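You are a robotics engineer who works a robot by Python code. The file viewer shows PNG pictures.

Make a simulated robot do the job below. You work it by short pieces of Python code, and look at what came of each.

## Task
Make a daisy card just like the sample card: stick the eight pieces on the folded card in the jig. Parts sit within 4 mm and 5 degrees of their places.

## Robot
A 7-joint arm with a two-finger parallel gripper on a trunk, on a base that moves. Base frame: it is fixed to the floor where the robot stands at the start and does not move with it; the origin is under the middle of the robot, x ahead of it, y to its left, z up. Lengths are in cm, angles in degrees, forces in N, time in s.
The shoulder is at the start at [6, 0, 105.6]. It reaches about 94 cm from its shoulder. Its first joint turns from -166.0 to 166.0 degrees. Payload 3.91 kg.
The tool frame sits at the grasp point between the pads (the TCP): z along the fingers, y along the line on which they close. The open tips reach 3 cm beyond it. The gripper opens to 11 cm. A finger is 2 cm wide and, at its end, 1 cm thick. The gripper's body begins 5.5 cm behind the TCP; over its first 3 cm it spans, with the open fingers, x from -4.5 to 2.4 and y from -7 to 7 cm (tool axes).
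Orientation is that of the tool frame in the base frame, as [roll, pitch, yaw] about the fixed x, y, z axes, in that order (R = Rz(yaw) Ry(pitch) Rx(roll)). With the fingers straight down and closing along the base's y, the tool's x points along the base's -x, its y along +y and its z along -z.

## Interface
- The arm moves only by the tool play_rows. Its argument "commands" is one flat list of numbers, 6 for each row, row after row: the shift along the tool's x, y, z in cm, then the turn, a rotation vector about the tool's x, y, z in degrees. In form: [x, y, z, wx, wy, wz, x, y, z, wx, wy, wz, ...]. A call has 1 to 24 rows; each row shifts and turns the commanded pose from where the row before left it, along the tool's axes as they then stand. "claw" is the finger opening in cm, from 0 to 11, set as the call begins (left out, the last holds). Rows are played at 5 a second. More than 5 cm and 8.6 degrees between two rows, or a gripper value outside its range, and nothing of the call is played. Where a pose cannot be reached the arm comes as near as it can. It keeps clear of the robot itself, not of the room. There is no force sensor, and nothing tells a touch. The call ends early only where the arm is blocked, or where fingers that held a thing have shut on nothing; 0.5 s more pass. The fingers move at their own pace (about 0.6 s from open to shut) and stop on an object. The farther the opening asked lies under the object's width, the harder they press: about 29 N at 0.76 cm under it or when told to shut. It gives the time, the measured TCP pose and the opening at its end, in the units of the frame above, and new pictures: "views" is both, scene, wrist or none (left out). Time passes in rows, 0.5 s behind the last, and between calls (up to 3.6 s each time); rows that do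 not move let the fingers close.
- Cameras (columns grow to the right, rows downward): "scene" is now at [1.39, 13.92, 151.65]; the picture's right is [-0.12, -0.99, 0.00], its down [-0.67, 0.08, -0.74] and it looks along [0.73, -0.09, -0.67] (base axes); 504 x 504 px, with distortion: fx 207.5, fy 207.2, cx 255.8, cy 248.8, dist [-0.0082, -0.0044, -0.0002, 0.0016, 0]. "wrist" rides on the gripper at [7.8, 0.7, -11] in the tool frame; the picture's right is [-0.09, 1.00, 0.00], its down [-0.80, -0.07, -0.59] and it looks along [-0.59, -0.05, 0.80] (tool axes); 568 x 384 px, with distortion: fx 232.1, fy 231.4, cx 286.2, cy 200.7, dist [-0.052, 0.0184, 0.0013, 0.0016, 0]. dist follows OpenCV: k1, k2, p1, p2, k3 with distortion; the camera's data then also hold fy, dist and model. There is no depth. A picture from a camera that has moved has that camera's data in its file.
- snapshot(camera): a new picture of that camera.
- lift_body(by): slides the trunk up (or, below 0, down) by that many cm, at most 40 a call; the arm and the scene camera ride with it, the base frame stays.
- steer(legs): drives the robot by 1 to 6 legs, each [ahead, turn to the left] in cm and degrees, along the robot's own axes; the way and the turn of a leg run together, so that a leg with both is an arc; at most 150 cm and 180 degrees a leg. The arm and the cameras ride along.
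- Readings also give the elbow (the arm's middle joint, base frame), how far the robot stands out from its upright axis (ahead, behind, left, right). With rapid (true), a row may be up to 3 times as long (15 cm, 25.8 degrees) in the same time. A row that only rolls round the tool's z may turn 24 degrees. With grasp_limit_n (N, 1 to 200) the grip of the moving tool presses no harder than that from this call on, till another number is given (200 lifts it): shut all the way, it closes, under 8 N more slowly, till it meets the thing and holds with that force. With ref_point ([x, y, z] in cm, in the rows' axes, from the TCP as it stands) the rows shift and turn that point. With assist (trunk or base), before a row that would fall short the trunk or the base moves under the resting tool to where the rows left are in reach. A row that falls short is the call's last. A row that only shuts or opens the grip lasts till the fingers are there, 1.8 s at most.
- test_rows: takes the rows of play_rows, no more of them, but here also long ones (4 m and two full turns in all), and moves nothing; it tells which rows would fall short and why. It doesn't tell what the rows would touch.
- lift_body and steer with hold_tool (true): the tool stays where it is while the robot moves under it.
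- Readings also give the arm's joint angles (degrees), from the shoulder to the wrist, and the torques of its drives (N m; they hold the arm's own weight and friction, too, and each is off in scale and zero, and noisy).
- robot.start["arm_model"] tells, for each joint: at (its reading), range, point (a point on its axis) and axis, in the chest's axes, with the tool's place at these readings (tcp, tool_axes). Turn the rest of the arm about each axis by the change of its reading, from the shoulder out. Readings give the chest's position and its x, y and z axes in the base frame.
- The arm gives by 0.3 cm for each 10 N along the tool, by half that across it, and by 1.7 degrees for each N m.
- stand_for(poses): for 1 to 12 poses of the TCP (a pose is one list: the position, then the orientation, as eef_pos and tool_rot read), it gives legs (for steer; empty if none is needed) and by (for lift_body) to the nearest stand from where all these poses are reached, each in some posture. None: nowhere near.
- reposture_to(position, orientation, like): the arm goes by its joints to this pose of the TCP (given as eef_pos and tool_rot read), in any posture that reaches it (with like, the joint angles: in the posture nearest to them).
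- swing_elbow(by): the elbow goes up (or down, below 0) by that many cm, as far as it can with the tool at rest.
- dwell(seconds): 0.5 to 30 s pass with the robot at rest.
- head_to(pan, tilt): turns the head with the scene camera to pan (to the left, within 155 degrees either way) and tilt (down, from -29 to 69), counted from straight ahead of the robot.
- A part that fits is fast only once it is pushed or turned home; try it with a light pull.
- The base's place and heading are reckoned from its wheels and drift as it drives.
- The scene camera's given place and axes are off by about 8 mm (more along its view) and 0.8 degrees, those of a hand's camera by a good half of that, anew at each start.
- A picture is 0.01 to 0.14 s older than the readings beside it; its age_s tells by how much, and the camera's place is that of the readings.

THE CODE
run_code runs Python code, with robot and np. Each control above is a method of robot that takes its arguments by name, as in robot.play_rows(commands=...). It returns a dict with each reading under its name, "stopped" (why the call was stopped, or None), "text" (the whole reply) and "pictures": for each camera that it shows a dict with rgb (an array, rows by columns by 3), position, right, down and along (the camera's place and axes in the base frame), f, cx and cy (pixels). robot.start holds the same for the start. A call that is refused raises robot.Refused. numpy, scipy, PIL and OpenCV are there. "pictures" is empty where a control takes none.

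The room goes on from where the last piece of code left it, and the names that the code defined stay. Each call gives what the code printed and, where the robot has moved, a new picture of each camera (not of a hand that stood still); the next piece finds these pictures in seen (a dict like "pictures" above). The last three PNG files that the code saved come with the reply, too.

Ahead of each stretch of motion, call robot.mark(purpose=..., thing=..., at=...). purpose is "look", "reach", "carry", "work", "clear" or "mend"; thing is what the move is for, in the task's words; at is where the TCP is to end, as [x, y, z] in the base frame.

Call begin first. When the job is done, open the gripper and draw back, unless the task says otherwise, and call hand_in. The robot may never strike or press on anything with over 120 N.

Request:
begin()

```text
The code runs in /workdir/runs/start0.
clock: 0.0
eef_pos: [36.92, -9.98, 109.4]
tool_rot: [180.0, 0.1, -180.0]
opening: 11.0
joint angles: [10.1, -5.6, -7.3, 124.9, -0.8, 60.6, -16.9]
joint torques: [0.31, -8.04, 0.53, -8.33, 0.04, 0.06, 0.12]
elbow: [5.84, -0.45, 143.74]
trunk travel left (down, up): [-50.1, 10.9]
robot x, y, heading: [-0.16, -0.12, -0.1]
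stands out: [42.1, 25.0, 25.8, 25.8]
chest position: [0.02, -0.05, 105.7]
chest axes: [[1.0, 0.0, 0.0], [0.0, 1.0, -0.0001], [0.0, 0.0001, 1.0]]
head pan, tilt: [-6.9, 42.4]
at 0 s; pictures: scene, wrist
```

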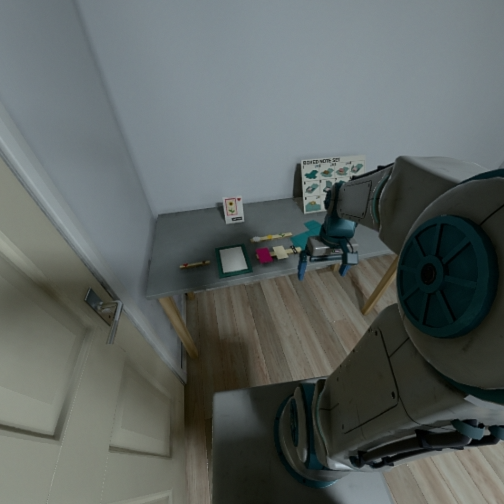

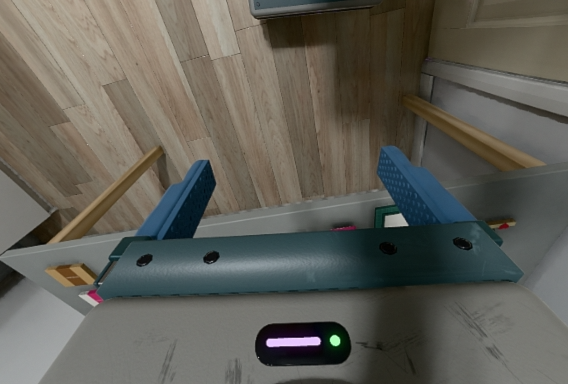

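```python
from PIL import Image
import cv2
s=robot.start
for k,v in s.items():
    if k not in('pictures',): print(k,v)
for c,p in s['pictures'].items():
    print(c,{k:v for k,v in p.items() if k!='rgb'})
im=s['pictures']['scene']['rgb']
def crop(im,x0,y0,x1,y1,k,name):
    I=Image.fromarray(im[y0:y1,x0:x1]).resize(((x1-x0)*k,(y1-y0)*k),Image.BICUBIC); I.save(name)
crop(im,140,140,400,310,5,'a.png')
crop(s['pictures']['wrist']['rgb'],0,0,568,384,2,'b.png')
```

```text
stopped None
text clock: 0.0
eef_pos: [36.92, -9.98, 109.4]
tool_rot: [180.0, 0.1, -180.0]
opening: 11.0
joint angles: [10.1, -5.6, -7.3, 124.9, -0.8, 60.6, -16.9]
joint torques: [0.31, -8.04, 0.53, -8.33, 0.04, 0.06, 0.12]
elbow: [5.84, -0.45, 143.74]
trunk travel left (down, up): [-50.1, 10.9]
robot x, y, heading: [-0.16, -0.12, -0.1]
stands out: [42.1, 25.0, 25.8, 25.8]
chest position: [0.02, -0.05, 105.7]
chest axes: [[1.0, 0.0, 0.0], [0.0, 1.0, -0.0001], [0.0, 0.0001, 1.0]]
head pan, tilt: [-6.9, 42.4]
clock 0.0
eef_pos [36.92, -9.98, 109.4]
tool_rot [180.0, 0.1, -180.0]
opening 11.0
joint angles [10.1, -5.6, -7.3, 124.9, -0.8, 60.6, -16.9]
joint torques [0.31, -8.04, 0.53, -8.33, 0.04, 0.06, 0.12]
elbow [5.84, -0.45, 143.74]
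trunk travel left (down, up) [-50.1, 10.9]
robot x, y, heading [-0.16, -0.12, -0.1]
stands out [42.1, 25.0, 25.8, 25.8]
chest position [0.02, -0.05, 105.7]
chest axes [[1.0, 0.0, 0.0], [0.0, 1.0, -0.0001], [0.0, 0.0001, 1.0]]
head pan, tilt [-6.9, 42.4]
arm_model {'at': [10.08, -5.6, -7.25, 124.95, -0.8, 60.6, -16.9], 'range': [[-164.0, 164.0], [-84.0, 118.0], [-147.0, 147.0], [2.0, 147.0], [-164.0, 164.0], [-115.0, 115.0], [-172.0, 172.0]], 'point': [[6.0, 0.0, -15.99], [6.0, -0.01, 0.01], [4.9, 0.19, 11.35], [5.94, -0.48, 38.19], [17.04, -3.91, 35.99], [36.88, -9.93, 24.3], [36.88, -9.93, 17.3]], 'axis': [[0.0, 0.0001, -1.0], [0.1749, 0.9846, 0.0001], [-0.096, 0.017, 0.9952], [0.2973, 0.9547, 0.0124], [0.8337, -0.2532, -0.4908], [0.2907, 0.9568, 0.0001], [0.0, 0.0001, -1.0]], 'slides': [False, False, False, False, False, False, False], 'tcp': [36.88, -9.93, 3.8], 'tool_axes': [[-1.0, -0.0001, 0.0], [-0.0001, 1.0, 0.0001], [0.0, 0.0001, -1.0]]}
scene {'position': array([  1.39,  13.92, 151.65]), 'right': array([-1.196e-01, -9.928e-01,  1.000e-04]), 'down': array([-0.6699,  0.0807, -0.738 ]), 'along': array([ 0.7327, -0.0883, -0.6748]), 'f': 207.5, 'cx': 255.8, 'cy': 248.8, 'fy': 207.2, 'dist': array([-0.0082, -0.0044, -0.0002,  0.0016,  0.    ]), 'model': 'radial', 'age_s': 0.087}
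wrist {'position': array([ 29.04,  -9.29, 120.42]), 'right': array([ 0.0899,  0.9959, -0.    ]), 'down': array([ 0.8005, -0.0723,  0.5949]), 'along': array([ 0.5925, -0.0535, -0.8038]), 'f': 232.1, 'cx': 286.2, 'cy': 200.7, 'fy': 231.4, 'dist': array([-0.052 ,  0.0184,  0.0013,  0.0016,  0.    ]), 'model': 'radial', 'age_s': 0.082}
at 0 s; pictures: a.png, b.png
```

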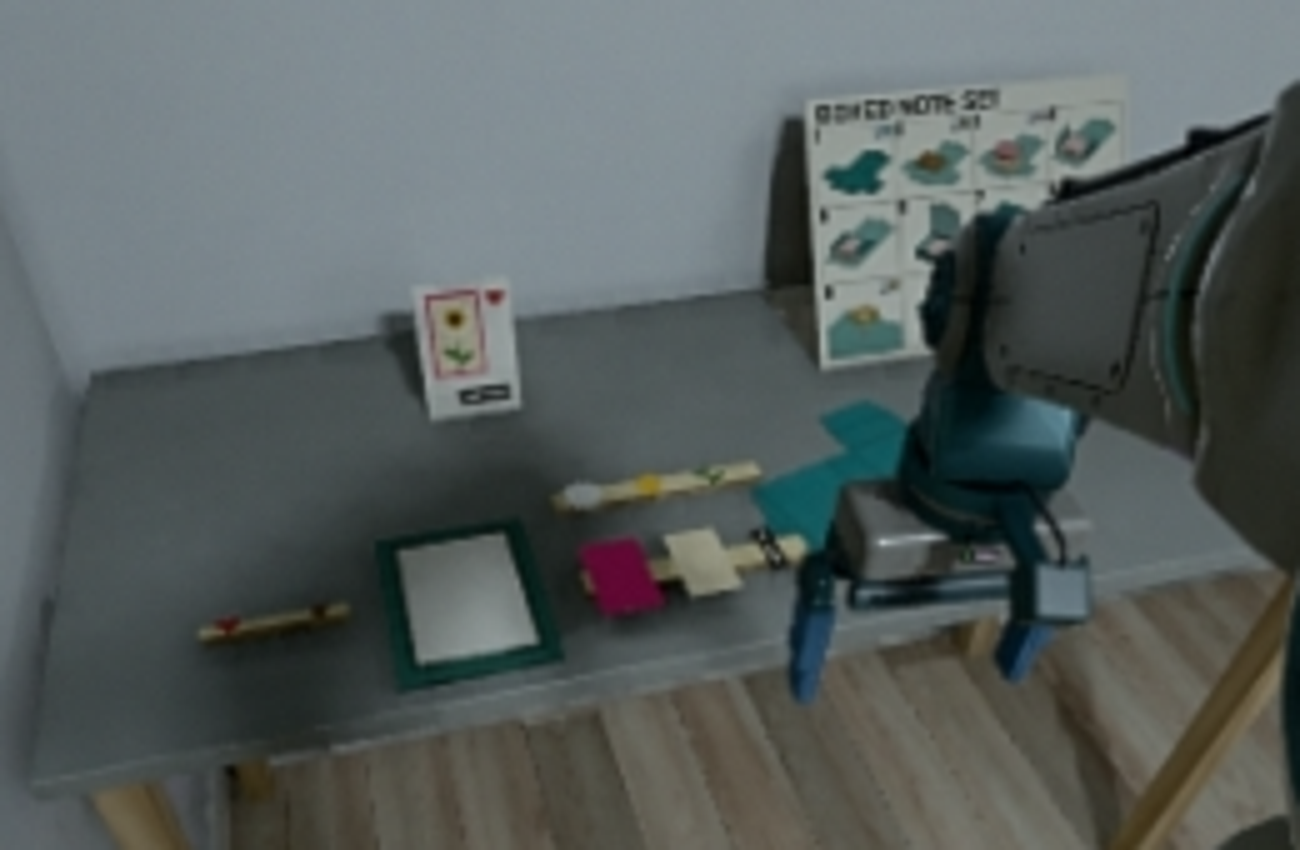

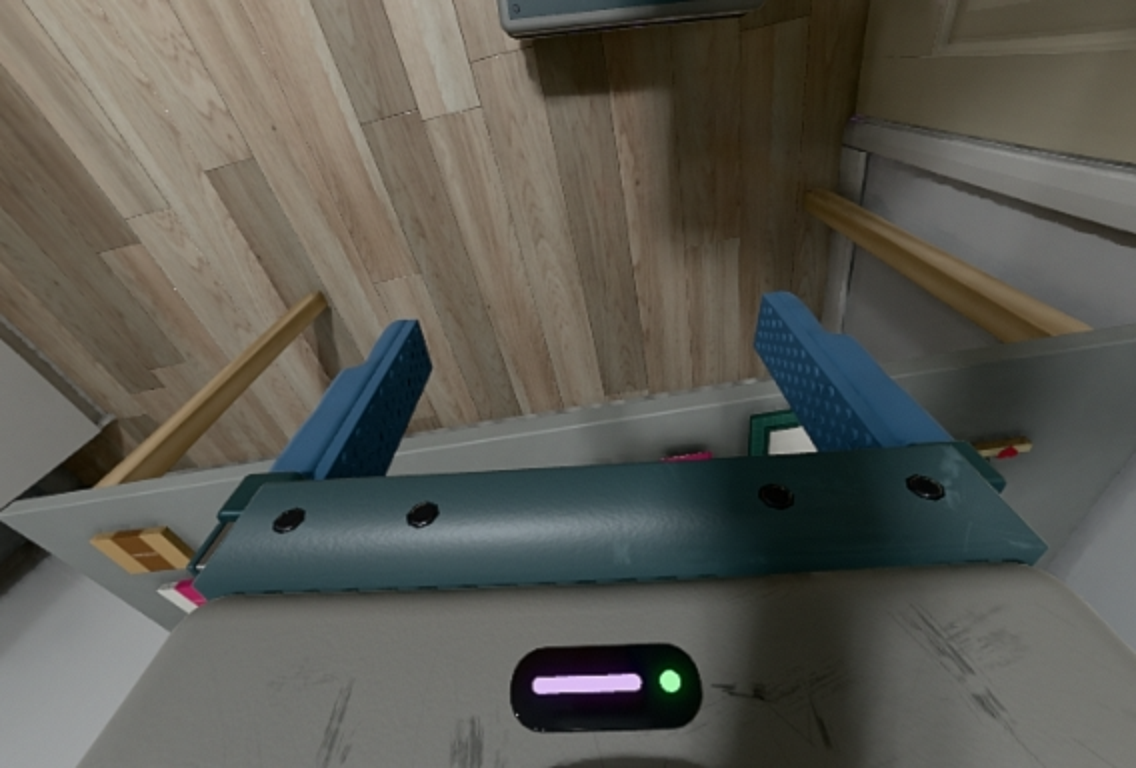

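```python
from scipy.spatial.transform import Rotation as Rot
from scipy.optimize import least_squares
np.set_printoptions(precision=3,suppress=True,linewidth=160)
def Kof(p): return np.array([[p['f'],0,p['cx']],[0,p['fy'],p['cy']],[0,0,1.]])
def Rof(p):
    R=np.array([p['right'],p['down'],p['along']]).T
    U,_,V=np.linalg.svd(R); return U@V
def ray(p,uv):
    uv=np.array(uv,float).reshape(-1,1,2)
    n=cv2.undistortPoints(uv,Kof(p),np.array(p['dist'],float)).reshape(-1,2)
    d=np.c_[n,np.ones(len(n))]@Rof(p).T
    return d/np.linalg.norm(d,axis=1,keepdims=True)
def onz(p,uv,z):
    d=ray(p,uv);o=np.array(p['position']);return o+d*((z-o[2])/d[:,2])[:,None]
def proj(p,X):
    X=(np.array(X,float).reshape(-1,3)-p['position'])@Rof(p)
    x=X[:,0]/X[:,2];y=X[:,1]/X[:,2];k1,k2,p1,p2,k3=p['dist'];r=x*x+y*y
    g=1+k1*r+k2*r*r+k3*r**3
    return np.c_[(x*g+2*p1*x*y+p2*(r+2*x*x))*p['f']+p['cx'],(y*g+p1*(r+2*y*y)+2*p2*x*y)*p['fy']+p['cy']]
def tri(obs):
    A=np.zeros((3,3));b=np.zeros(3)
    for p,uv in obs:
        d=ray(p,uv)[0];M=np.eye(3)-np.outer(d,d);A+=M;b+=M@p['position']
    X=np.linalg.solve(A,b)
    return X,[np.round(proj(p,X)[0]-uv,1) for p,uv in obs]
S0=s['pictures']['scene'];W0=s['pictures']['wrist']
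print(tri([(S0,(252.3,271.3)),(W0,(375,207.5))]))
print(tri([(S0,(185.2,264.8)),(W0,(503.7,226.2))]))
for z in (72,75):
  print(z)
  for n,uv in dict(tFL=(146,296),tBL=(158,215),tBR=(292,198),tF=(260,279),jNL=(220,278),jNR=(252.3,271.3),jFL=(215,248),jFR=(244,243.5),sampL=(226,224),sampR=(244,221.5),mag=(264,255),cream=(280.5,252),label=(294,249),white=(256,239),yel=(270,237),stem=(282,235),heart=(185,265),brown=(204,262)).items():
    print(n,onz(S0,uv,z))
```

```text
(array([63.631,  7.919, 79.657]), [array([0.2, 1.4]), array([0.5, 2.9])])
(array([70.177, 38.48 , 81.433]), [array([0. , 0.7]), array([0.2, 1.3])])
72
tFL [[62.079 57.218 72.   ]]
tBL [[130.644  66.914  72.   ]]
tBR [[142.702 -31.432  72.   ]]
tF [[65.795  4.083 72.   ]]
jNL [[68.764 23.595 72.   ]]
jNR [[71.23   7.296 72.   ]]
jFL [[91.34  26.584 72.   ]]
jFR [[93.274  9.803 72.   ]]
sampL [[114.147  20.     72.   ]]
sampR [[115.559   8.067  72.   ]]
mag [[82.306 -0.382 72.   ]]
cream [[83.589 -9.899 72.   ]]
label [[ 85.115 -18.024  72.   ]]
white [[96.525  2.333 72.   ]]
yel [[97.393 -6.325 72.   ]]
stem [[ 98.428 -13.959  72.   ]]
heart [[79.787 41.936 72.   ]]
brown [[80.818 32.139 72.   ]]
75
tFL [[59.793 55.587 75.   ]]
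tBL [[125.775  64.918  75.   ]]
tBR [[137.379 -29.724  75.   ]]
tF [[63.369  4.454 75.   ]]
jNL [[66.226 23.23  75.   ]]
jNR [[68.6    7.545 75.   ]]
jFL [[87.952 26.107 75.   ]]
jFR [[89.814  9.958 75.   ]]
sampL [[109.9    19.771  75.   ]]
sampR [[111.259   8.287  75.   ]]
mag [[79.258  0.156 75.   ]]
cream [[80.493 -9.002 75.   ]]
label [[ 81.962 -16.82   75.   ]]
white [[92.942  2.769 75.   ]]
yel [[93.777 -5.562 75.   ]]
stem [[ 94.773 -12.909  75.   ]]
heart [[76.834 40.881 75.   ]]
brown [[77.826 31.453 75.   ]]
at 0 s; pictures: none, as the robot has not moved
```

```python
print(tri([(S0,(214,393)),(W0,(380,2))]))
for z in (20,30,35): print(onz(S0,[(214,393),(300,381)],z), onz(W0,[(255,17),(378,6)],z))
poses=[[72,39,84,180,0,180],[76,-15,84,180,0,180],[89,-11,84,180,0,180],[88,3,84,180,0,180],[68,15,83,180,0,180],[75,15,95,180,0,90]]
print(robot.stand_for(poses=poses))
```

```text
(array([26.707, 25.224, 31.595]), [array([12.2,  7.3]), array([19. , 11.3])])
[[ 33.166  32.738  20.   ]
 [ 33.266 -14.559  20.   ]] [[ 23.147 -19.666  20.   ]
 [ 23.828  22.262  20.   ]]
[[ 30.752  31.309  30.   ]
 [ 30.844 -12.396  30.   ]] [[ 23.734 -18.633  30.   ]
 [ 24.347  19.12   30.   ]]
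[[ 29.545  30.594  35.   ]
 [ 29.634 -11.314  35.   ]] [[ 24.027 -18.116  35.   ]
 [ 24.606  17.549  35.   ]]
{'stopped': None, 'text': 'legs: [[30.0, 0.0]]\nby: 0.0', 'legs': [[30.0, 0.0]], 'by': 0.0, 'pictures': {}}
at 0 s; pictures: scene, wrist
```

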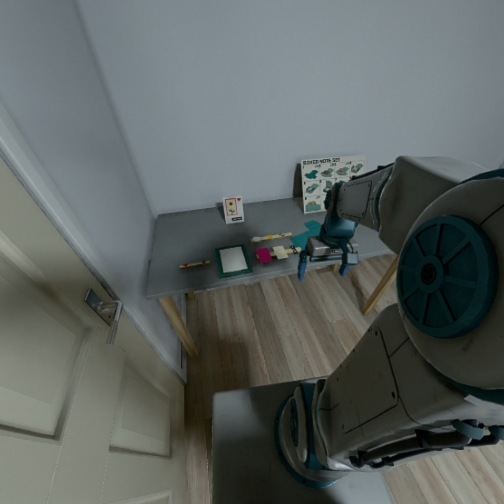

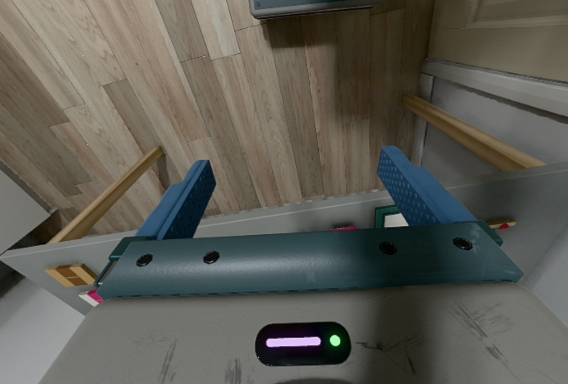

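```python
robot.mark(purpose="reach",thing="the table with the card jig and pieces",at=[63.9,-10,109.4])
r=robot.steer(legs=[[27,0]])
print(r['text'])
```

```text
clock: 2.1
eef_pos: [64.12, -10.18, 109.45]
tool_rot: [-180.0, 0.0, 179.5]
opening: 11.0
joint angles: [10.1, -5.6, -7.3, 124.9, -0.8, 60.6, -16.9]
joint torques: [0.25, -7.98, 0.29, -8.54, 0.03, 0.09, 0.13]
elbow: [33.37, -0.44, 143.68]
trunk travel left (down, up): [-50.1, 10.9]
robot x, y, heading: [27.06, -0.0, -0.5]
stands out: [42.1, 25.0, 25.8, 25.8]
chest position: [27.18, 0.05, 105.62]
chest axes: [[1.0, -0.0092, -0.0004], [0.0092, 1.0, 0.0], [0.0004, 0.0, 1.0]]
head pan, tilt: [-6.9, 42.4]
at 2 s; pictures: scene, wrist
```

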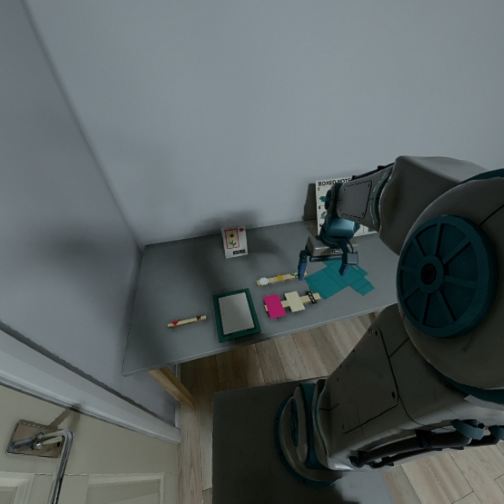

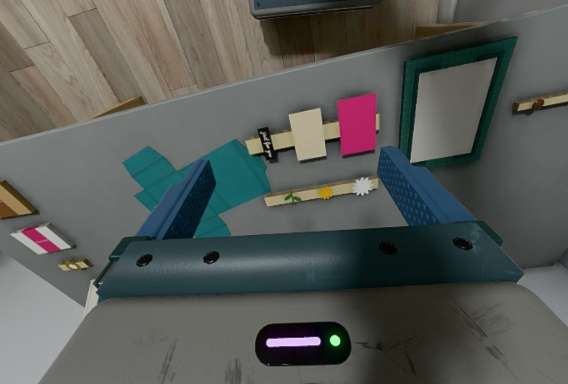

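```python
import time
def snap(cam,n=6):
    ims=[];
    for i in range(n):
        r=robot.snapshot(camera=cam);p=r['pictures'][cam];ims.append(p['rgb'].astype(float))
    p=dict(p);p['avg']=np.mean(ims,0);p['rgb']=np.clip(p['avg']+.5,0,255).astype(np.uint8);p['r']={k:v for k,v in r.items() if k not in('pictures',)}
    p['sd']=np.std(ims,0).mean()
    return p
t=time.time()
S1=snap('scene');W1=snap('wrist');print(time.time()-t,S1['sd'],W1['sd'])
print(W1['r']['text'])
print({k:v for k,v in W1.items() if k not in('rgb','avg','r')})
def crop(im,x0,y0,x1,y1,k,name,g=1.0,rot=False):
    a=np.clip(255*(im[y0:y1,x0:x1]/255.)**g,0,255).astype(np.uint8)
    I=Image.fromarray(a).resize(((x1-x0)*k,(y1-y0)*k),Image.BICUBIC)
    if rot:I=I.rotate(180)
    I.save(name)
crop(S1['rgb'],160,215,330,350,7,'a.png',.8)
crop(W1['rgb'],230,20,568,220,4,'b.png')
```

```text
5.054855585098267 0.6612537064211508 4.63178909022835
taken
{'position': array([ 56.24,  -9.48, 120.5 ]), 'right': array([ 0.098,  0.995, -0.   ]), 'down': array([ 0.801, -0.079,  0.594]), 'along': array([ 0.591, -0.058, -0.804]), 'f': 232.1, 'cx': 286.2, 'cy': 200.7, 'fy': 231.4, 'dist': array([-0.052,  0.018,  0.001,  0.002,  0.   ]), 'model': 'radial', 'age_s': 0.079, 'sd': np.float64(4.63178909022835)}
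at 2 s; pictures: a.png, b.png
```

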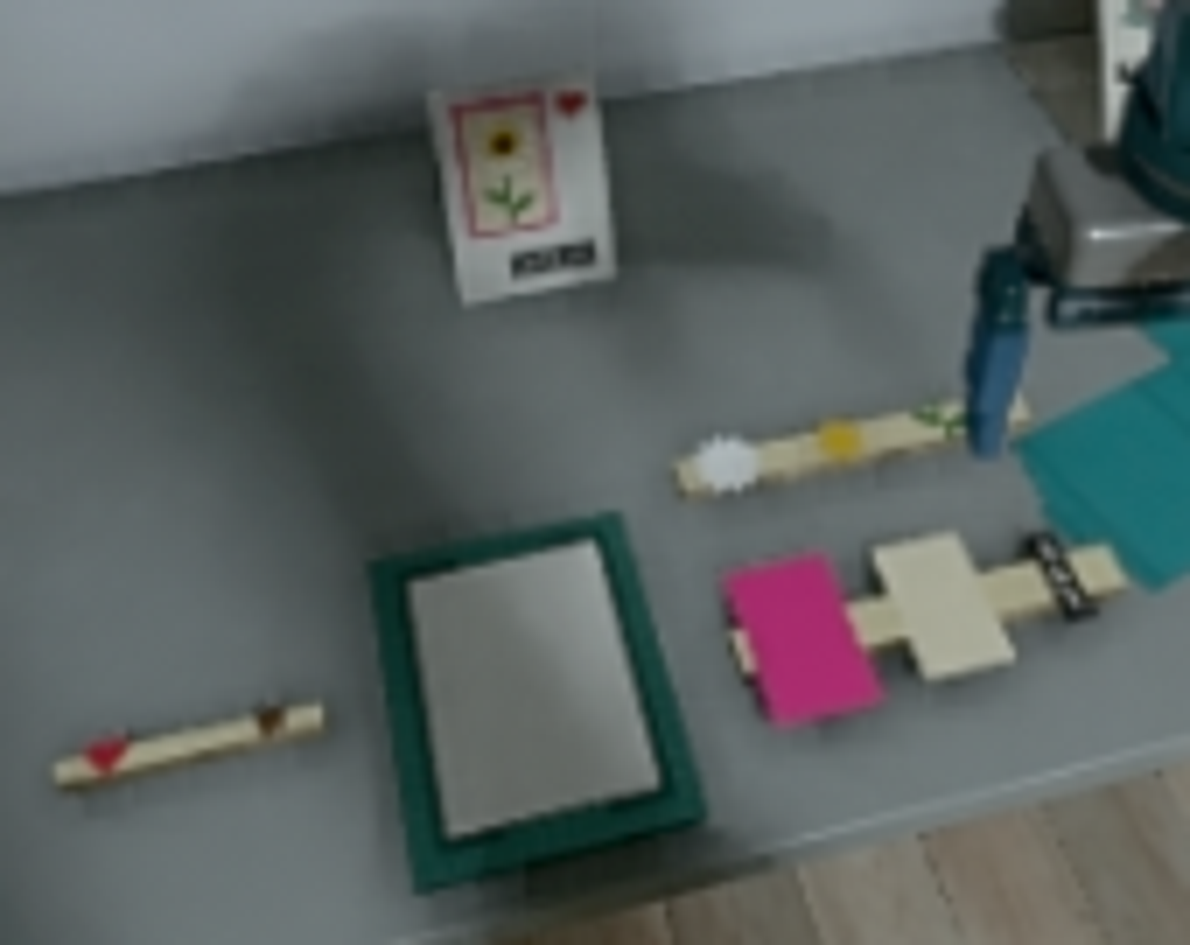

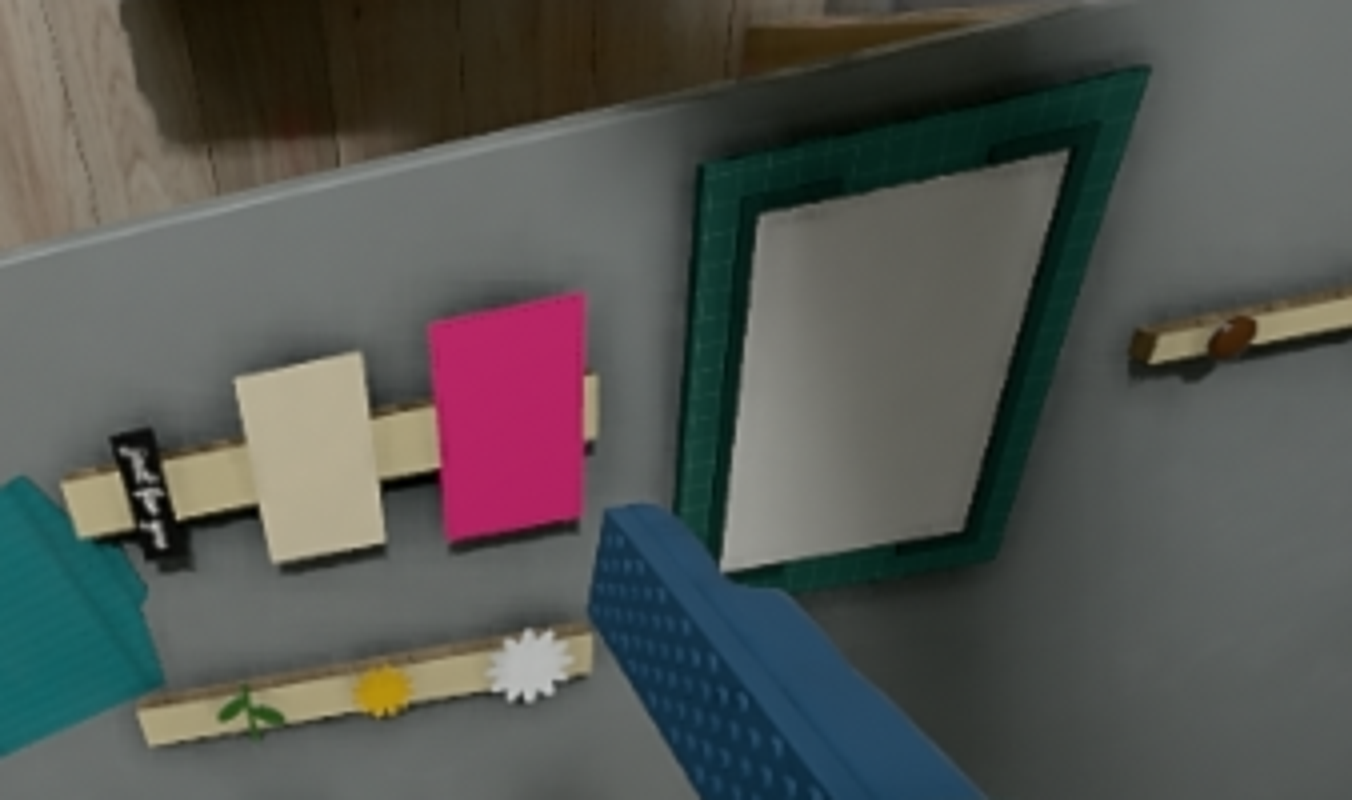

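```python
def w(u,v): return np.array([230+u/4-.5,20+v/4-.5])
def sc(u,v): return np.array([160+u/7-.5,215+v/7-.5])
def s0(u,v): return np.array([140+u/5-.5,140+v/5-.5])
pts=dict(cNR=(w(757,213),sc(663,787)),cNL=(w(1071,149),sc(449,838)),cFL=(w(964,530),sc(409,581)),cFR=(w(720,572),sc(596,539)),
 mNR=(w(429,325),sc(885,701)),mNL=(w(584,291),sc(775,728)),mFL=(w(582,519),sc(722,577)),mFR=(w(447,543),sc(826,551)),
 kNR=(w(235,379),sc(1016,660)),kNL=(w(361,351),sc(925,682)),kFL=(w(385,543),sc(871,547)),kFR=(w(273,564),sc(957,531)),
 white=(w(530,666),sc(726,463)),yel=(w(383,690),sc(839,440)),brown=(w(1232,337),sc(269,719)),label=(w(146,494),sc(1061,575)))
for k,(a,b) in pts.items(): print(k,tri([(W1,a),(S1,b)]))
for k,(a,b) in dict(TL=(s0(414,287),sc(429,92)),TR=(s0(507,279),sc(593,76)),BL=(s0(431,420),sc(464,304)),BR=(s0(521,408),sc(617,274)),heart=(s0(228,626),sc(106,755))).items(): print(k,tri([(S0,a),(S1,b)]))
print(onz(S1,[sc(464,304),sc(617,274)],79))
```

```text
cNR (array([63.102,  9.805, 82.465]), [array([1.6, 3.1]), array([0.8, 1.3])])
cNL (array([61.887, 20.518, 82.497]), [array([1.1, 2.7]), array([0.6, 1.1])])
cFL (array([77.317, 22.632, 81.907]), [array([0.7, 2.5]), array([0.3, 1.2])])
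cFR (array([78.746, 11.852, 81.792]), [array([1. , 3.2]), array([0.5, 1.5])])
mNR (array([65.971, -2.246, 83.022]), [array([2.3, 3.1]), array([1.1, 1.3])])
mNL (array([65.328,  3.675, 82.73 ]), [array([2. , 3.3]), array([1. , 1.4])])
mFL (array([75.345,  4.973, 81.794]), [array([1.2, 2.8]), array([0.6, 1.3])])
mFR (array([75.766, -1.145, 82.445]), [array([1.6, 3.3]), array([0.8, 1.5])])
kNR (array([67.295, -9.761, 83.211]), [array([3.1, 3.1]), array([1.5, 1.2])])
kNL (array([66.884, -4.752, 82.674]), [array([2.8, 3.5]), array([1.4, 1.4])])
kFL (array([75.655, -3.838, 82.355]), [array([2. , 3.8]), array([1.1, 1.7])])
kFR (array([75.982, -8.935, 82.668]), [array([2.1, 3.4]), array([1.1, 1.5])])
white (array([83.615,  3.477, 81.337]), [array([0.9, 3.2]), array([0.5, 1.5])])
yel (array([84.761, -3.88 , 80.914]), [array([1. , 3.4]), array([0.6, 1.6])])
brown (array([69.208, 29.652, 82.689]), [array([1. , 2.9]), array([0.4, 1.3])])
label (array([ 71.725, -13.796,  83.602]), [array([3.8, 3.6]), array([1.9, 1.5])])
TL (array([102.649,  19.677,  97.754]), [array([-0., -0.]), array([0.1, 0. ])])
TR (array([102.38 ,   9.636,  98.198]), [array([ 0.2, -0. ]), array([-0.3,  0. ])])
BL (array([97.86 , 19.129, 83.852]), [array([ 0.2, -0. ]), array([-0.3,  0. ])])
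BR (array([100.355,   8.816,  82.92 ]), [array([ 0.3, -0.1]), array([-0.4,  0.1])])
heart (array([67.848, 37.49 , 84.283]), [array([0.2, 0. ]), array([-0.3, -0. ])])
[[102.796  19.361  79.   ]
 [104.46    8.315  79.   ]]
at 2 s; pictures: none, as the robot has not moved
```

```python
def RPY(a): return Rot.from_euler('xyz',a,degrees=True)
def down(yaw=0,pitch=0):
    # fingers down, turned by yaw about base z, leaned forward by pitch
    return Rot.from_euler('z',yaw,degrees=True)*Rot.from_euler('y',-pitch,degrees=True)*RPY([180,0,180])
class St: pass
st=St(); st.p=np.array(r['eef_pos'],float); st.R=RPY(r['tool_rot']); st.r=r; st.log=[]
def rows_from(poses):
    p,R=st.p,st.R;out=[]
    for q,Q in poses:
        out+=list(R.inv().apply(q-p))+list((R.inv()*Q).as_rotvec(degrees=True));p,R=q,Q
    return [float(x) for x in out]
def plan(way,R1=None,v=3.5,wmax=7,rspan=(0,1),blend=3.0,nmin=2):
    # polyline with rounded corners, eased at both ends
    R1=st.R if R1 is None else R1
    P=[st.p]+[np.array(x,float) for x in way];pts=[P[0]]
    for i in range(1,len(P)-1):
        a,b,c=P[i-1],P[i],P[i+1];la,lc=np.linalg.norm(a-b),np.linalg.norm(c-b)
        A=b+(a-b)/la*min(blend,la*.5);C=b+(c-b)/lc*min(blend,lc*.5)
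        pts+=[(1-t)**2*A+2*t*(1-t)*b+t*t*C for t in np.linspace(0,1,12)]
    pts.append(P[-1]);pts=np.array(pts);L=np.r_[0,np.cumsum(np.linalg.norm(np.diff(pts,axis=0),axis=1)+1e-9)]
    rv=(st.R.inv()*R1).as_rotvec()
    for n in range(nmin,200):
        t=np.arange(1,n+1)/n;u=(1-np.cos(np.pi*t))/2;u=.75*u+.25*t
        q=np.c_[[np.interp(u*L[-1],L,pts[:,k]) for k in range(3)]].T
        f=np.clip((u-rspan[0])/(rspan[1]-rspan[0]),0,1)
        if np.diff(np.r_[0,u]).max()*L[-1]<=v and np.diff(np.r_[0,f]).max()*np.degrees(np.linalg.norm(rv))<=wmax:break
    return [(q[i],st.R*Rot.from_rotvec(rv*f[i])) for i in range(n)]
def play(poses,**kw):
    for i in range(0,len(poses),24):
        ch=poses[i:i+24]
        r=robot.play_rows(commands=rows_from(ch),**kw)
        st.p,st.R=np.array(ch[-1][0]),ch[-1][1];st.r=r
        st.log.append((st.p.copy(),st.R,{k:v for k,v in r.items() if k!='pictures'}))
        e=np.array(r['eef_pos'])-st.p;er=(RPY(r['tool_rot'])*st.R.inv()).as_rotvec(degrees=True)
        print('t',r['clock'],'pos',r['eef_pos'],'err',e,'rerr',er,'open',r['opening'],'tq',r['joint torques'],'stop',r['stopped'])
        if r['stopped']:
            print(r['text']);raise RuntimeError('stopped')
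    return r
def go(way,R1=None,claw=None,lim=None,**kw):
    k={}
    if claw is not None:k['claw']=claw
    if lim is not None:k['grasp_limit_n']=lim
    return play(plan(way,R1,**kw),**k)
V={}
def view(name,n=6):
    p=snap('wrist',n);p['tp']=np.array(st.r['eef_pos'],float);p['tR']=RPY(st.r['tool_rot']);p['cp']=st.p.copy();p['cR']=st.R;p['rd']={k:v for k,v in st.r.items() if k!='pictures'};V[name]=p;return p
W1['tp']=st.p.copy();W1['tR']=st.R;W1['cp']=st.p.copy();W1['cR']=st.R;W1['rd']=r;V['w1']=W1
robot.mark(purpose="look",thing="the sample card",at=[92,13,101])
go([[74,5,102]],down(7,4))
p=view('w2');crop(p['rgb'],0,0,568,260,3,'a.png')
print(st.r['text'])
```

```text
t 4.3 pos [73.96, 4.93, 101.98] err [-0.04 -0.07 -0.02] rerr [-0.  -0.  -0.1] open 11.0 tq [0.69, -13.01, 0.56, -7.49, 0.18, -0.06, 0.1] stop None
clock: 4.3
eef_pos: [73.96, 4.93, 101.98]
tool_rot: [-180.0, 4.0, -173.1]
opening: 11.0
joint angles: [-3.2, 10.4, 4.8, 120.1, -1.3, 45.5, 1.4]
joint torques: [0.69, -13.01, 0.56, -7.49, 0.18, -0.06, 0.1]
elbow: [43.75, 0.93, 142.15]
joints allow a turn about the tool's z of: [180.0, -180.0]
trunk travel left (down, up): [-50.1, 10.9]
robot x, y, heading: [27.07, -0.0, -0.5]
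stands out: [51.0, 25.0, 25.8, 25.8]
chest position: [27.15, 0.05, 105.62]
chest axes: [[1.0, -0.0088, 0.0], [0.0088, 1.0, -0.0001], [0.0, 0.0001, 1.0]]
head pan, tilt: [-6.9, 42.4]
at 4 s; pictures: scene, wrist, a.png
```

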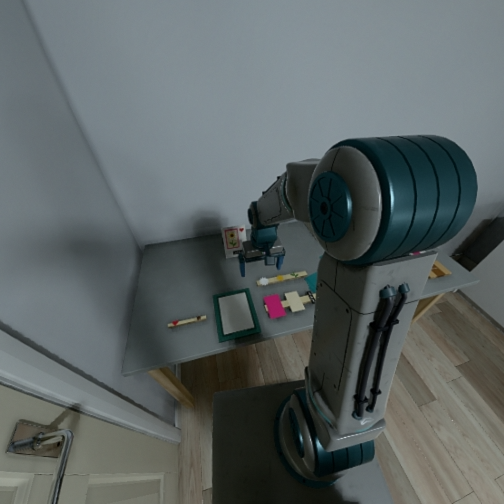

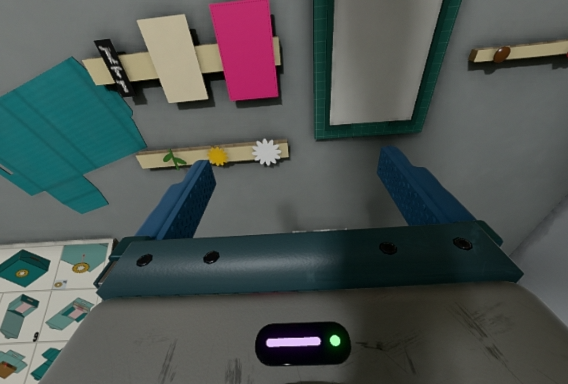

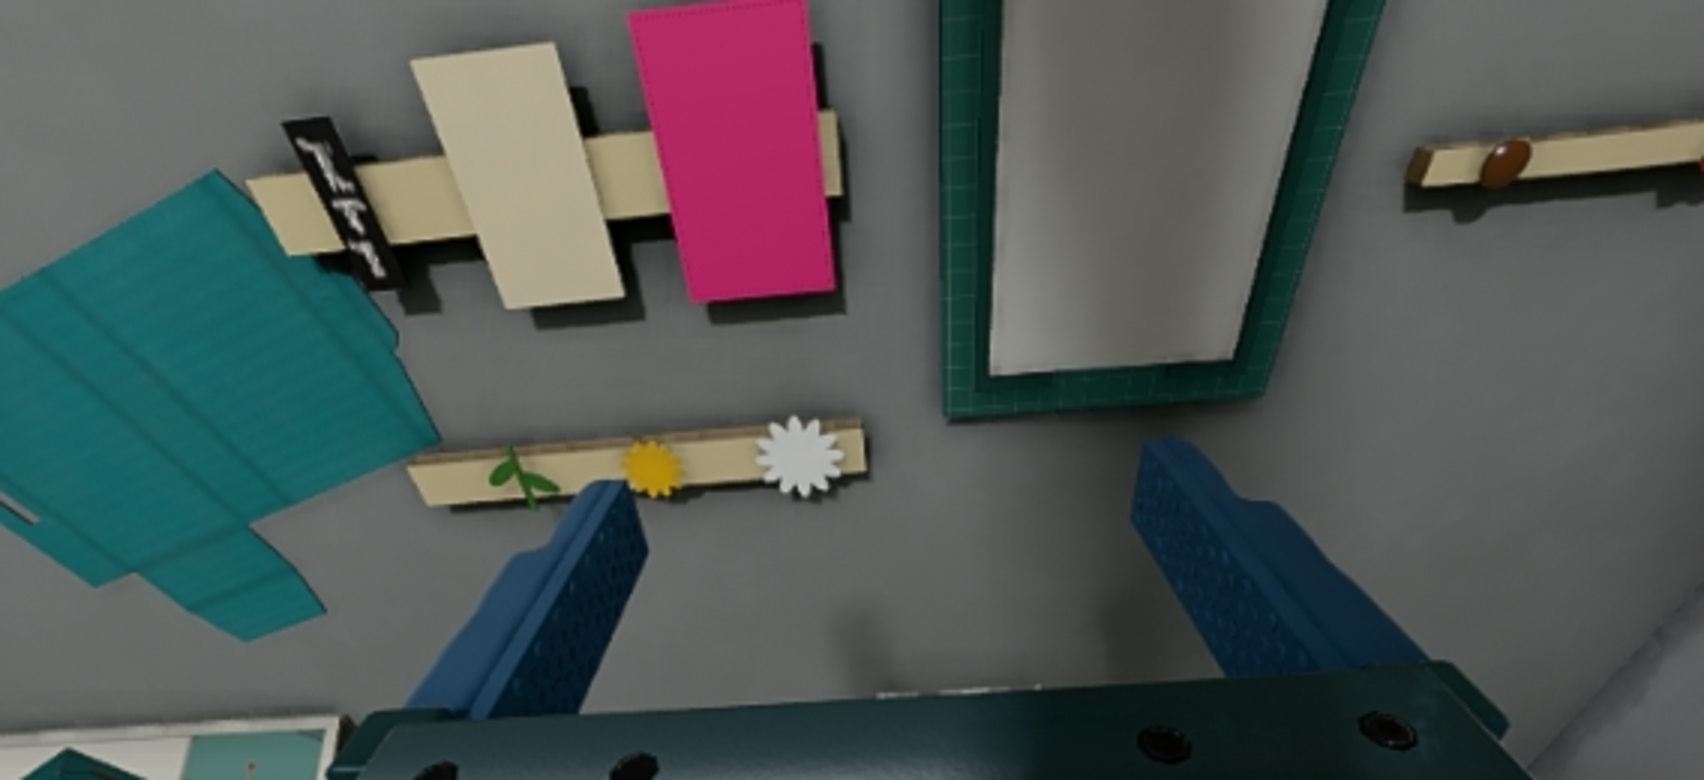

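```python
W2=V['w2']
def w3(u,v): return np.array([u/3-.5,v/3-.5])
for k,b in dict(cFL=w3(1232,358),cFR=w3(991,376),mNR=w3(627,14),mFL=w3(836,290),mFR=w3(692,302),kNR=w3(410,61),kNL=w3(554,42),kFL=w3(625,297),kFR=w3(506,309),white=w3(799,456),yel=w3(653,468),brown=w3(1506,163)).items():
    print(k,tri([(W1,pts[k][0]),(W2,b)]))
for z in (79,80,81):print(onz(W2,[w3(877,694),w3(1042,686)],z))
```

```text
cFL (array([76.05 , 21.193, 83.265]), [array([ 0.1, -0.1]), array([-0.1,  0.1])])
cFR (array([77.49 , 10.998, 82.75 ]), [array([ 0. , -0.1]), array([-0.1,  0.1])])
mNR (array([65.304, -2.723, 83.686]), [array([ 0. , -0.1]), array([-0. ,  0.1])])
mFL (array([73.88 ,  4.093, 83.495]), [array([ 0.2, -0.4]), array([-0.3,  0.6])])
mFR (array([74.44 , -1.683, 83.608]), [array([ 0.1, -0.3]), array([-0.2,  0.5])])
kNR (array([ 66.641, -10.196,  83.678]), [array([-0. ,  0.1]), array([ 0. , -0.1])])
kNL (array([66.064, -5.285, 83.577]), [array([ 0., -0.]), array([-0.,  0.])])
kFL (array([74.273, -4.364, 83.529]), [array([ 0. , -0.1]), array([-0. ,  0.1])])
kFR (array([74.763, -9.271, 83.662]), [array([ 0., -0.]), array([-0.,  0.])])
white (array([81.273,  2.494, 83.591]), [array([ 0. , -0.1]), array([-0. ,  0.1])])
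yel (array([82.131, -4.442, 83.434]), [array([-0.,  0.]), array([ 0. , -0.1])])
brown (array([68.353, 28.168, 83.797]), [array([ 0.4, -0.1]), array([-0.5,  0.2])])
[[102.565   7.254  79.   ]
 [101.431  18.893  79.   ]]
[[101.46    7.177  80.   ]
 [100.36   18.469  80.   ]]
[[100.356   7.1    81.   ]
 [ 99.289  18.045  81.   ]]
at 4 s; pictures: none, as the robot has not moved
```

```python
robot.mark(purpose="look",thing="the sample card",at=[93,11.4,97.3])
go([[93,11.4,97.3]],down(7,39))
p=view('w3',10);crop(p['rgb'],170,0,420,250,5,'a.png',.8,True)
```

```text
t 6.5 pos [92.84, 11.31, 97.36] err [-0.16 -0.09  0.06] rerr [-0.256  0.17   0.012] open 11.0 tq [-0.06, -18.64, -0.36, -7.68, 0.04, -0.72, 0.13] stop None
at 6 s; pictures: scene, wrist, a.png
```

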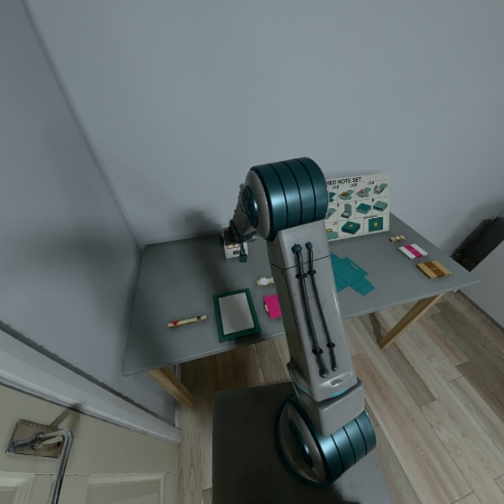

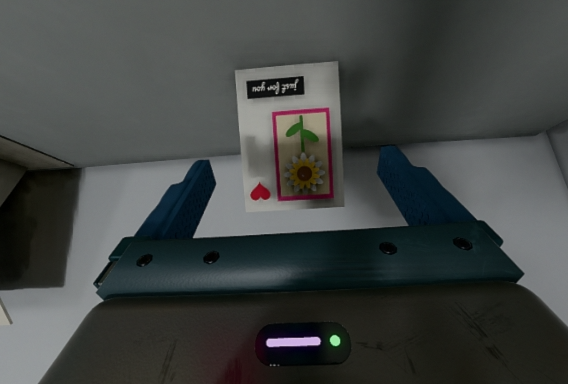

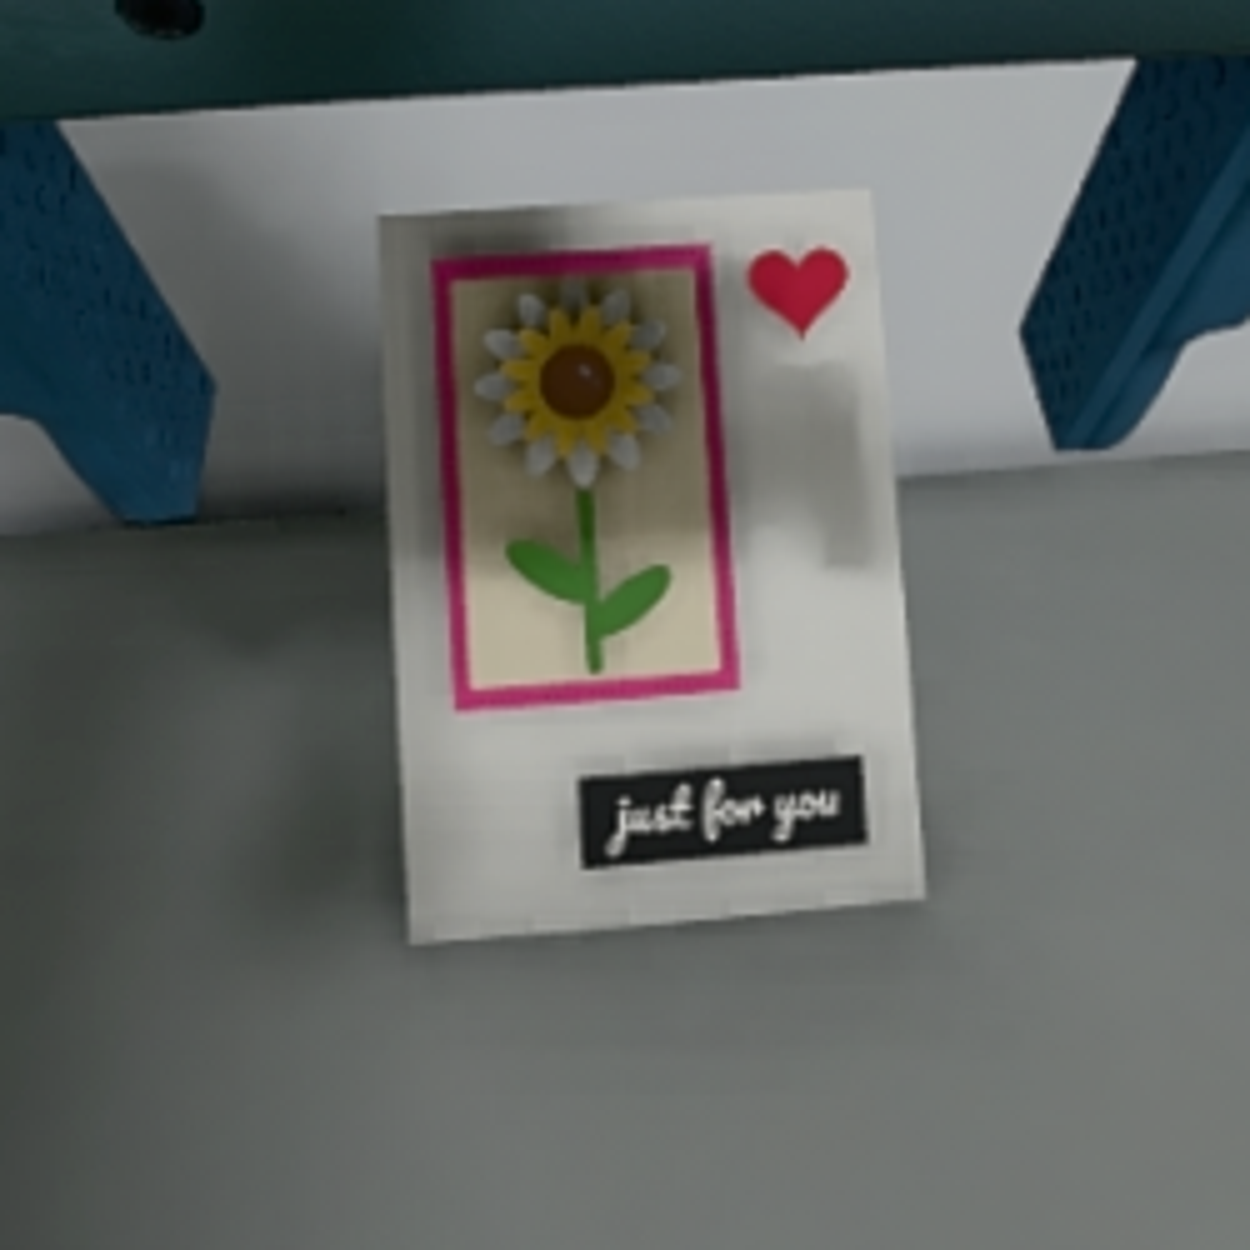

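```python
from scipy.ndimage import map_coordinates, gaussian_filter1d
def samp(im,uv):
    return np.stack([map_coordinates(im[...,c],[uv[...,1],uv[...,0]],order=3,mode='nearest') for c in range(3)],-1)
def edgepts(p,a,b,t0=.1,t1=.9,hw=2.5,n=None):
    a=np.array(a,float);b=np.array(b,float);L=np.linalg.norm(b-a);d=(b-a)/L;nn=np.array([-d[1],d[0]])
    n=n or max(6,int(L*(t1-t0)))
    c=a+np.linspace(t0,t1,n)[:,None]*(b-a);ss=np.arange(-hw-1,hw+1.01,.1)
    pr=samp(p['avg'],c[:,None]+ss[None,:,None]*nn)
    g=np.linalg.norm(gaussian_filter1d(pr,5,axis=1,order=1),axis=2);g[:,:10]=0;g[:,-10:]=0
    i=g.argmax(1);return c+ss[i][:,None]*nn
def und(p,uv): return cv2.undistortPoints(np.array(uv,float).reshape(-1,1,2),Kof(p),np.array(p['dist'],float)).reshape(-1,2)
def dis(p,n):
    n=np.array(n).reshape(-1,2);return cv2.projectPoints(np.c_[n,np.ones(len(n))],np.zeros(3),np.zeros(3),Kof(p),np.array(p['dist'],float))[0].reshape(-1,2)
def fitline(q):
    k=np.ones(len(q),bool)
    for _ in range(4):
        m=q[k].mean(0);n=np.linalg.svd(q[k]-m)[2][1];e=(q-m)@n;k=abs(e)<=max(2.5*1.48*np.median(abs(e)),1e-9)
    return np.r_[n,-n@m]
def quad(p,C,spans=None,hw=2.5):
    C=np.array(C,float)
    for it in range(2):
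        Ls=[fitline(und(p,edgepts(p,C[i],C[(i+1)%4],*(spans[i] if spans else (.1,.9)),hw=hw if it==0 else 1.5))) for i in range(4)]
        X=np.array([np.cross(Ls[i-1],Ls[i]) for i in range(4)]);C=dis(p,X[:,:2]/X[:,2:])
    return C
W3=V['w3']
def f3(u,v): return np.array([170+(1250-u)/5-.5,(1250-v)/5-.5])
Q={}
Q['card']=quad(W3,[f3(409,945),f3(927,898),f3(870,188),f3(377,215)])
Q['mag']=quad(W3,[f3(455,711),f3(741,687),f3(710,244),f3(431,260)],hw=1.5)
Q['cream']=quad(W3,[f3(472,690),f3(722,670),f3(693,267),f3(451,280)],hw=1.5)
Q['label']=quad(W3,[f3(584,869),f3(867,842),f3(861,755),f3(579,779)])
def fitrect(p,C,Wd):
    def f(x):
        H=x[6];X=np.array([[-Wd/2,-H/2,0],[Wd/2,-H/2,0],[Wd/2,H/2,0],[-Wd/2,H/2,0]])
        return (proj(p,Rot.from_rotvec(x[:3]).apply(X)+x[3:6])-C).ravel()
    R0=Rot.from_matrix(np.array([[0,-1,0],[0.26,0,.966],[-.966,0,.26]]).T)
    return least_squares(f,np.r_[R0.as_rotvec(),100,12,89,14.8])
o=fitrect(W3,Q['card'],10.5);print(o.x,o.fun);Rs=Rot.from_rotvec(o.x[:3]);Ps=o.x[3:6];print(Rs.as_matrix());camS=Rs.inv().apply(W3['position']-Ps);print('cam in sample',camS)
def onS(uv,h=0):
    d=Rs.inv().apply(ray(W3,uv));return (camS+d*((h-camS[2])/d[:,2])[:,None])[:,:2]
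for k in Q:
    q=onS(Q[k]);print(k,q.ravel(),'c',q.mean(0),'w',(q[1]-q[0]+q[2]-q[3])/2,'h',(q[3]-q[0]+q[2]-q[1])/2)
k=80
gx,gy=np.meshgrid((np.arange(12*k)+.5)/k-6,8-(np.arange(16*k)+.5)/k)
uv=proj(W3,Rs.apply(np.c_[gx.ravel(),gy.ravel(),0*gx.ravel()])+Ps).reshape(16*k,12*k,2)
SR=np.clip(samp(W3['avg'],uv),0,255)
I=(255*(SR/255)**.7).astype(np.uint8).copy()
for i in range(13): cv2.line(I,(i*k,0),(i*k,16*k),(0,200,255),1)
for i in range(17): cv2.line(I,(0,i*k),(12*k,i*k),(0,200,255),1)
Image.fromarray(I).save('a.png')
```

```text
[  0.987  -0.863  -1.264 101.275  12.619  88.843  14.789] [ 0.027 -0.018  0.027  0.016 -0.023  0.064 -0.034 -0.059]
[[ 0.119  0.352 -0.928]
 [-0.993  0.032 -0.115]
 [-0.01   0.935  0.353]]
cam in sample [-0.509  3.929 24.36 ]
card [-5.247 -7.393  5.253 -7.396  5.247  7.387 -5.253  7.401] c [-0. -0.] w [10.5   -0.008] h [-0.006 14.788]
mag [-4.113 -2.867  1.708 -2.864  1.697  6.404 -4.165  6.409] c [-1.218  1.771] w [ 5.842 -0.001] h [-0.032  9.272]
cream [-3.792 -2.438  1.344 -2.474  1.344  5.923 -3.791  5.929] c [-1.224  1.735] w [ 5.136 -0.021] h [0.001 8.382]
label [-1.724 -6.169  4.136 -6.187  4.14  -4.39  -1.694 -4.367] c [ 1.214 -5.278] w [ 5.847 -0.02 ] h [0.017 1.8  ]
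at 6 s; pictures: a.png
```

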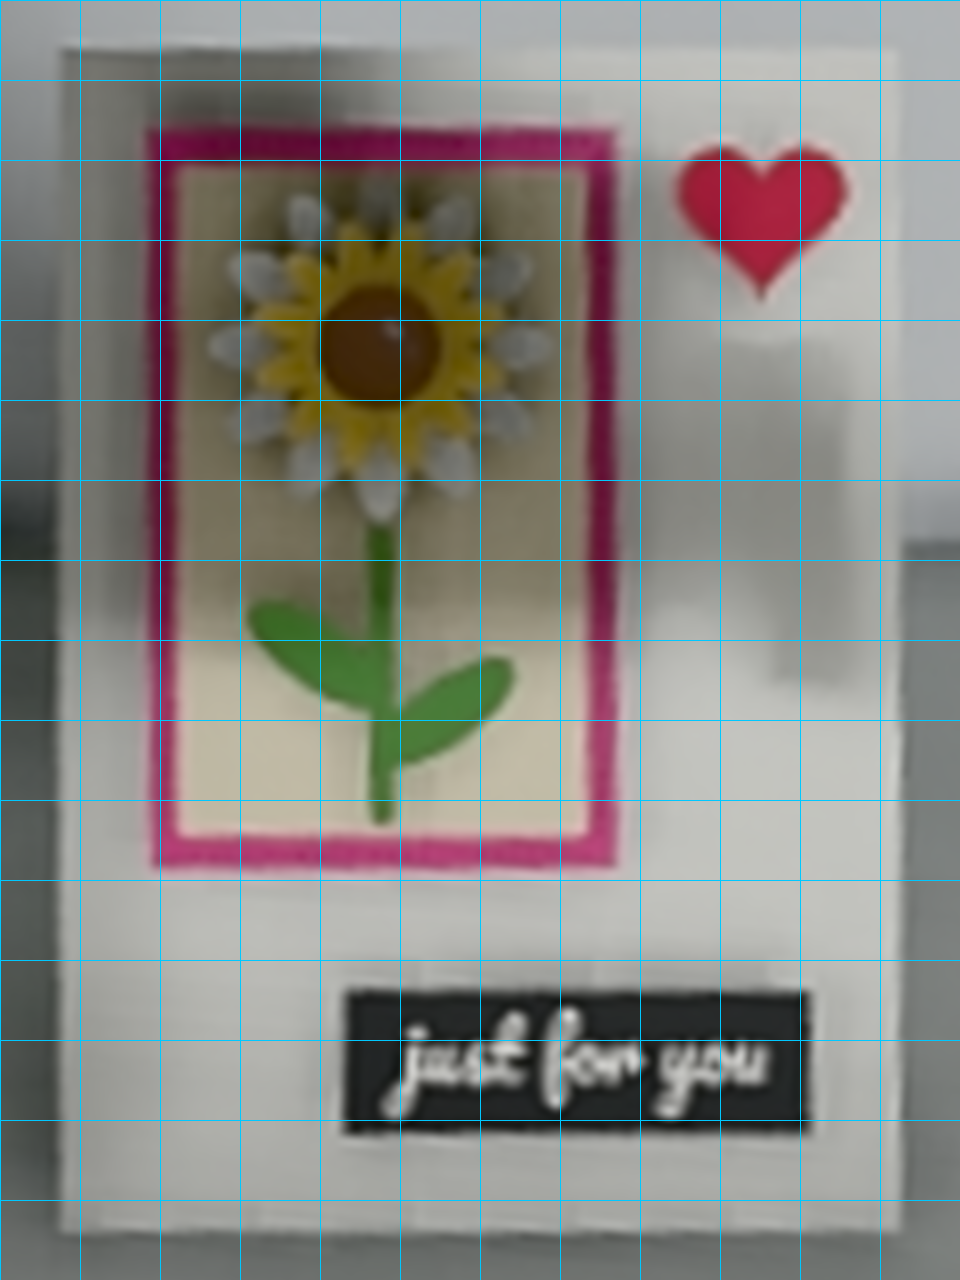

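```python
def side(*ims):
    h=max(i.height for i in ims);O=Image.new('RGB',(sum(i.width for i in ims),h));x=0
    for i in ims:O.paste(i,(x,0));x+=i.width
    return O
def cr(p,x0,y0,x1,y1,k,g=.7):
    a=np.clip(255*(p['avg'][y0:y1,x0:x1]/255.)**g,0,255).astype(np.uint8)
    return Image.fromarray(a).resize(((x1-x0)*k,(y1-y0)*k),Image.BICUBIC)
side(cr(W2,160,145,230,245,10),cr(W2,365,135,435,235,10)).save('a.png')
side(cr(W3,160,145,230,245,10,.5),cr(W3,365,135,435,235,10,.5)).save('b.png')
def ortho(p,c,z,hw,hh,k,yaw=0,g=.8):
    # top view: up = +x turned by yaw, right = -y
    gu,gv=np.meshgrid((np.arange(int(2*hw*k))+.5)/k-hw,hh-(np.arange(int(2*hh*k))+.5)/k)
    a=np.radians(yaw);ev=np.array([np.cos(a),np.sin(a)]);eu=np.array([np.sin(a),-np.cos(a)])
    X=np.array(c[:2])+gu[...,None]*eu+gv[...,None]*ev
    uv=proj(p,np.c_[X.reshape(-1,2),np.full(gu.size,z)]).reshape(*gu.shape,2)
    o=np.clip(samp(p['avg'],uv),0,255);H,Wd=p['avg'].shape[:2]
    o[(uv[...,0]<0)|(uv[...,1]<0)|(uv[...,0]>Wd-1)|(uv[...,1]>H-1)]=0
    return o
def toI(o,g=.8): return Image.fromarray((255*(np.clip(o,0,255)/255)**g).astype(np.uint8))
toI(ortho(W2,[74,8],83.6,26,13,28,7)).save('c.png')
```

```text
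at 6 s; pictures: a.png, b.png, c.png
```

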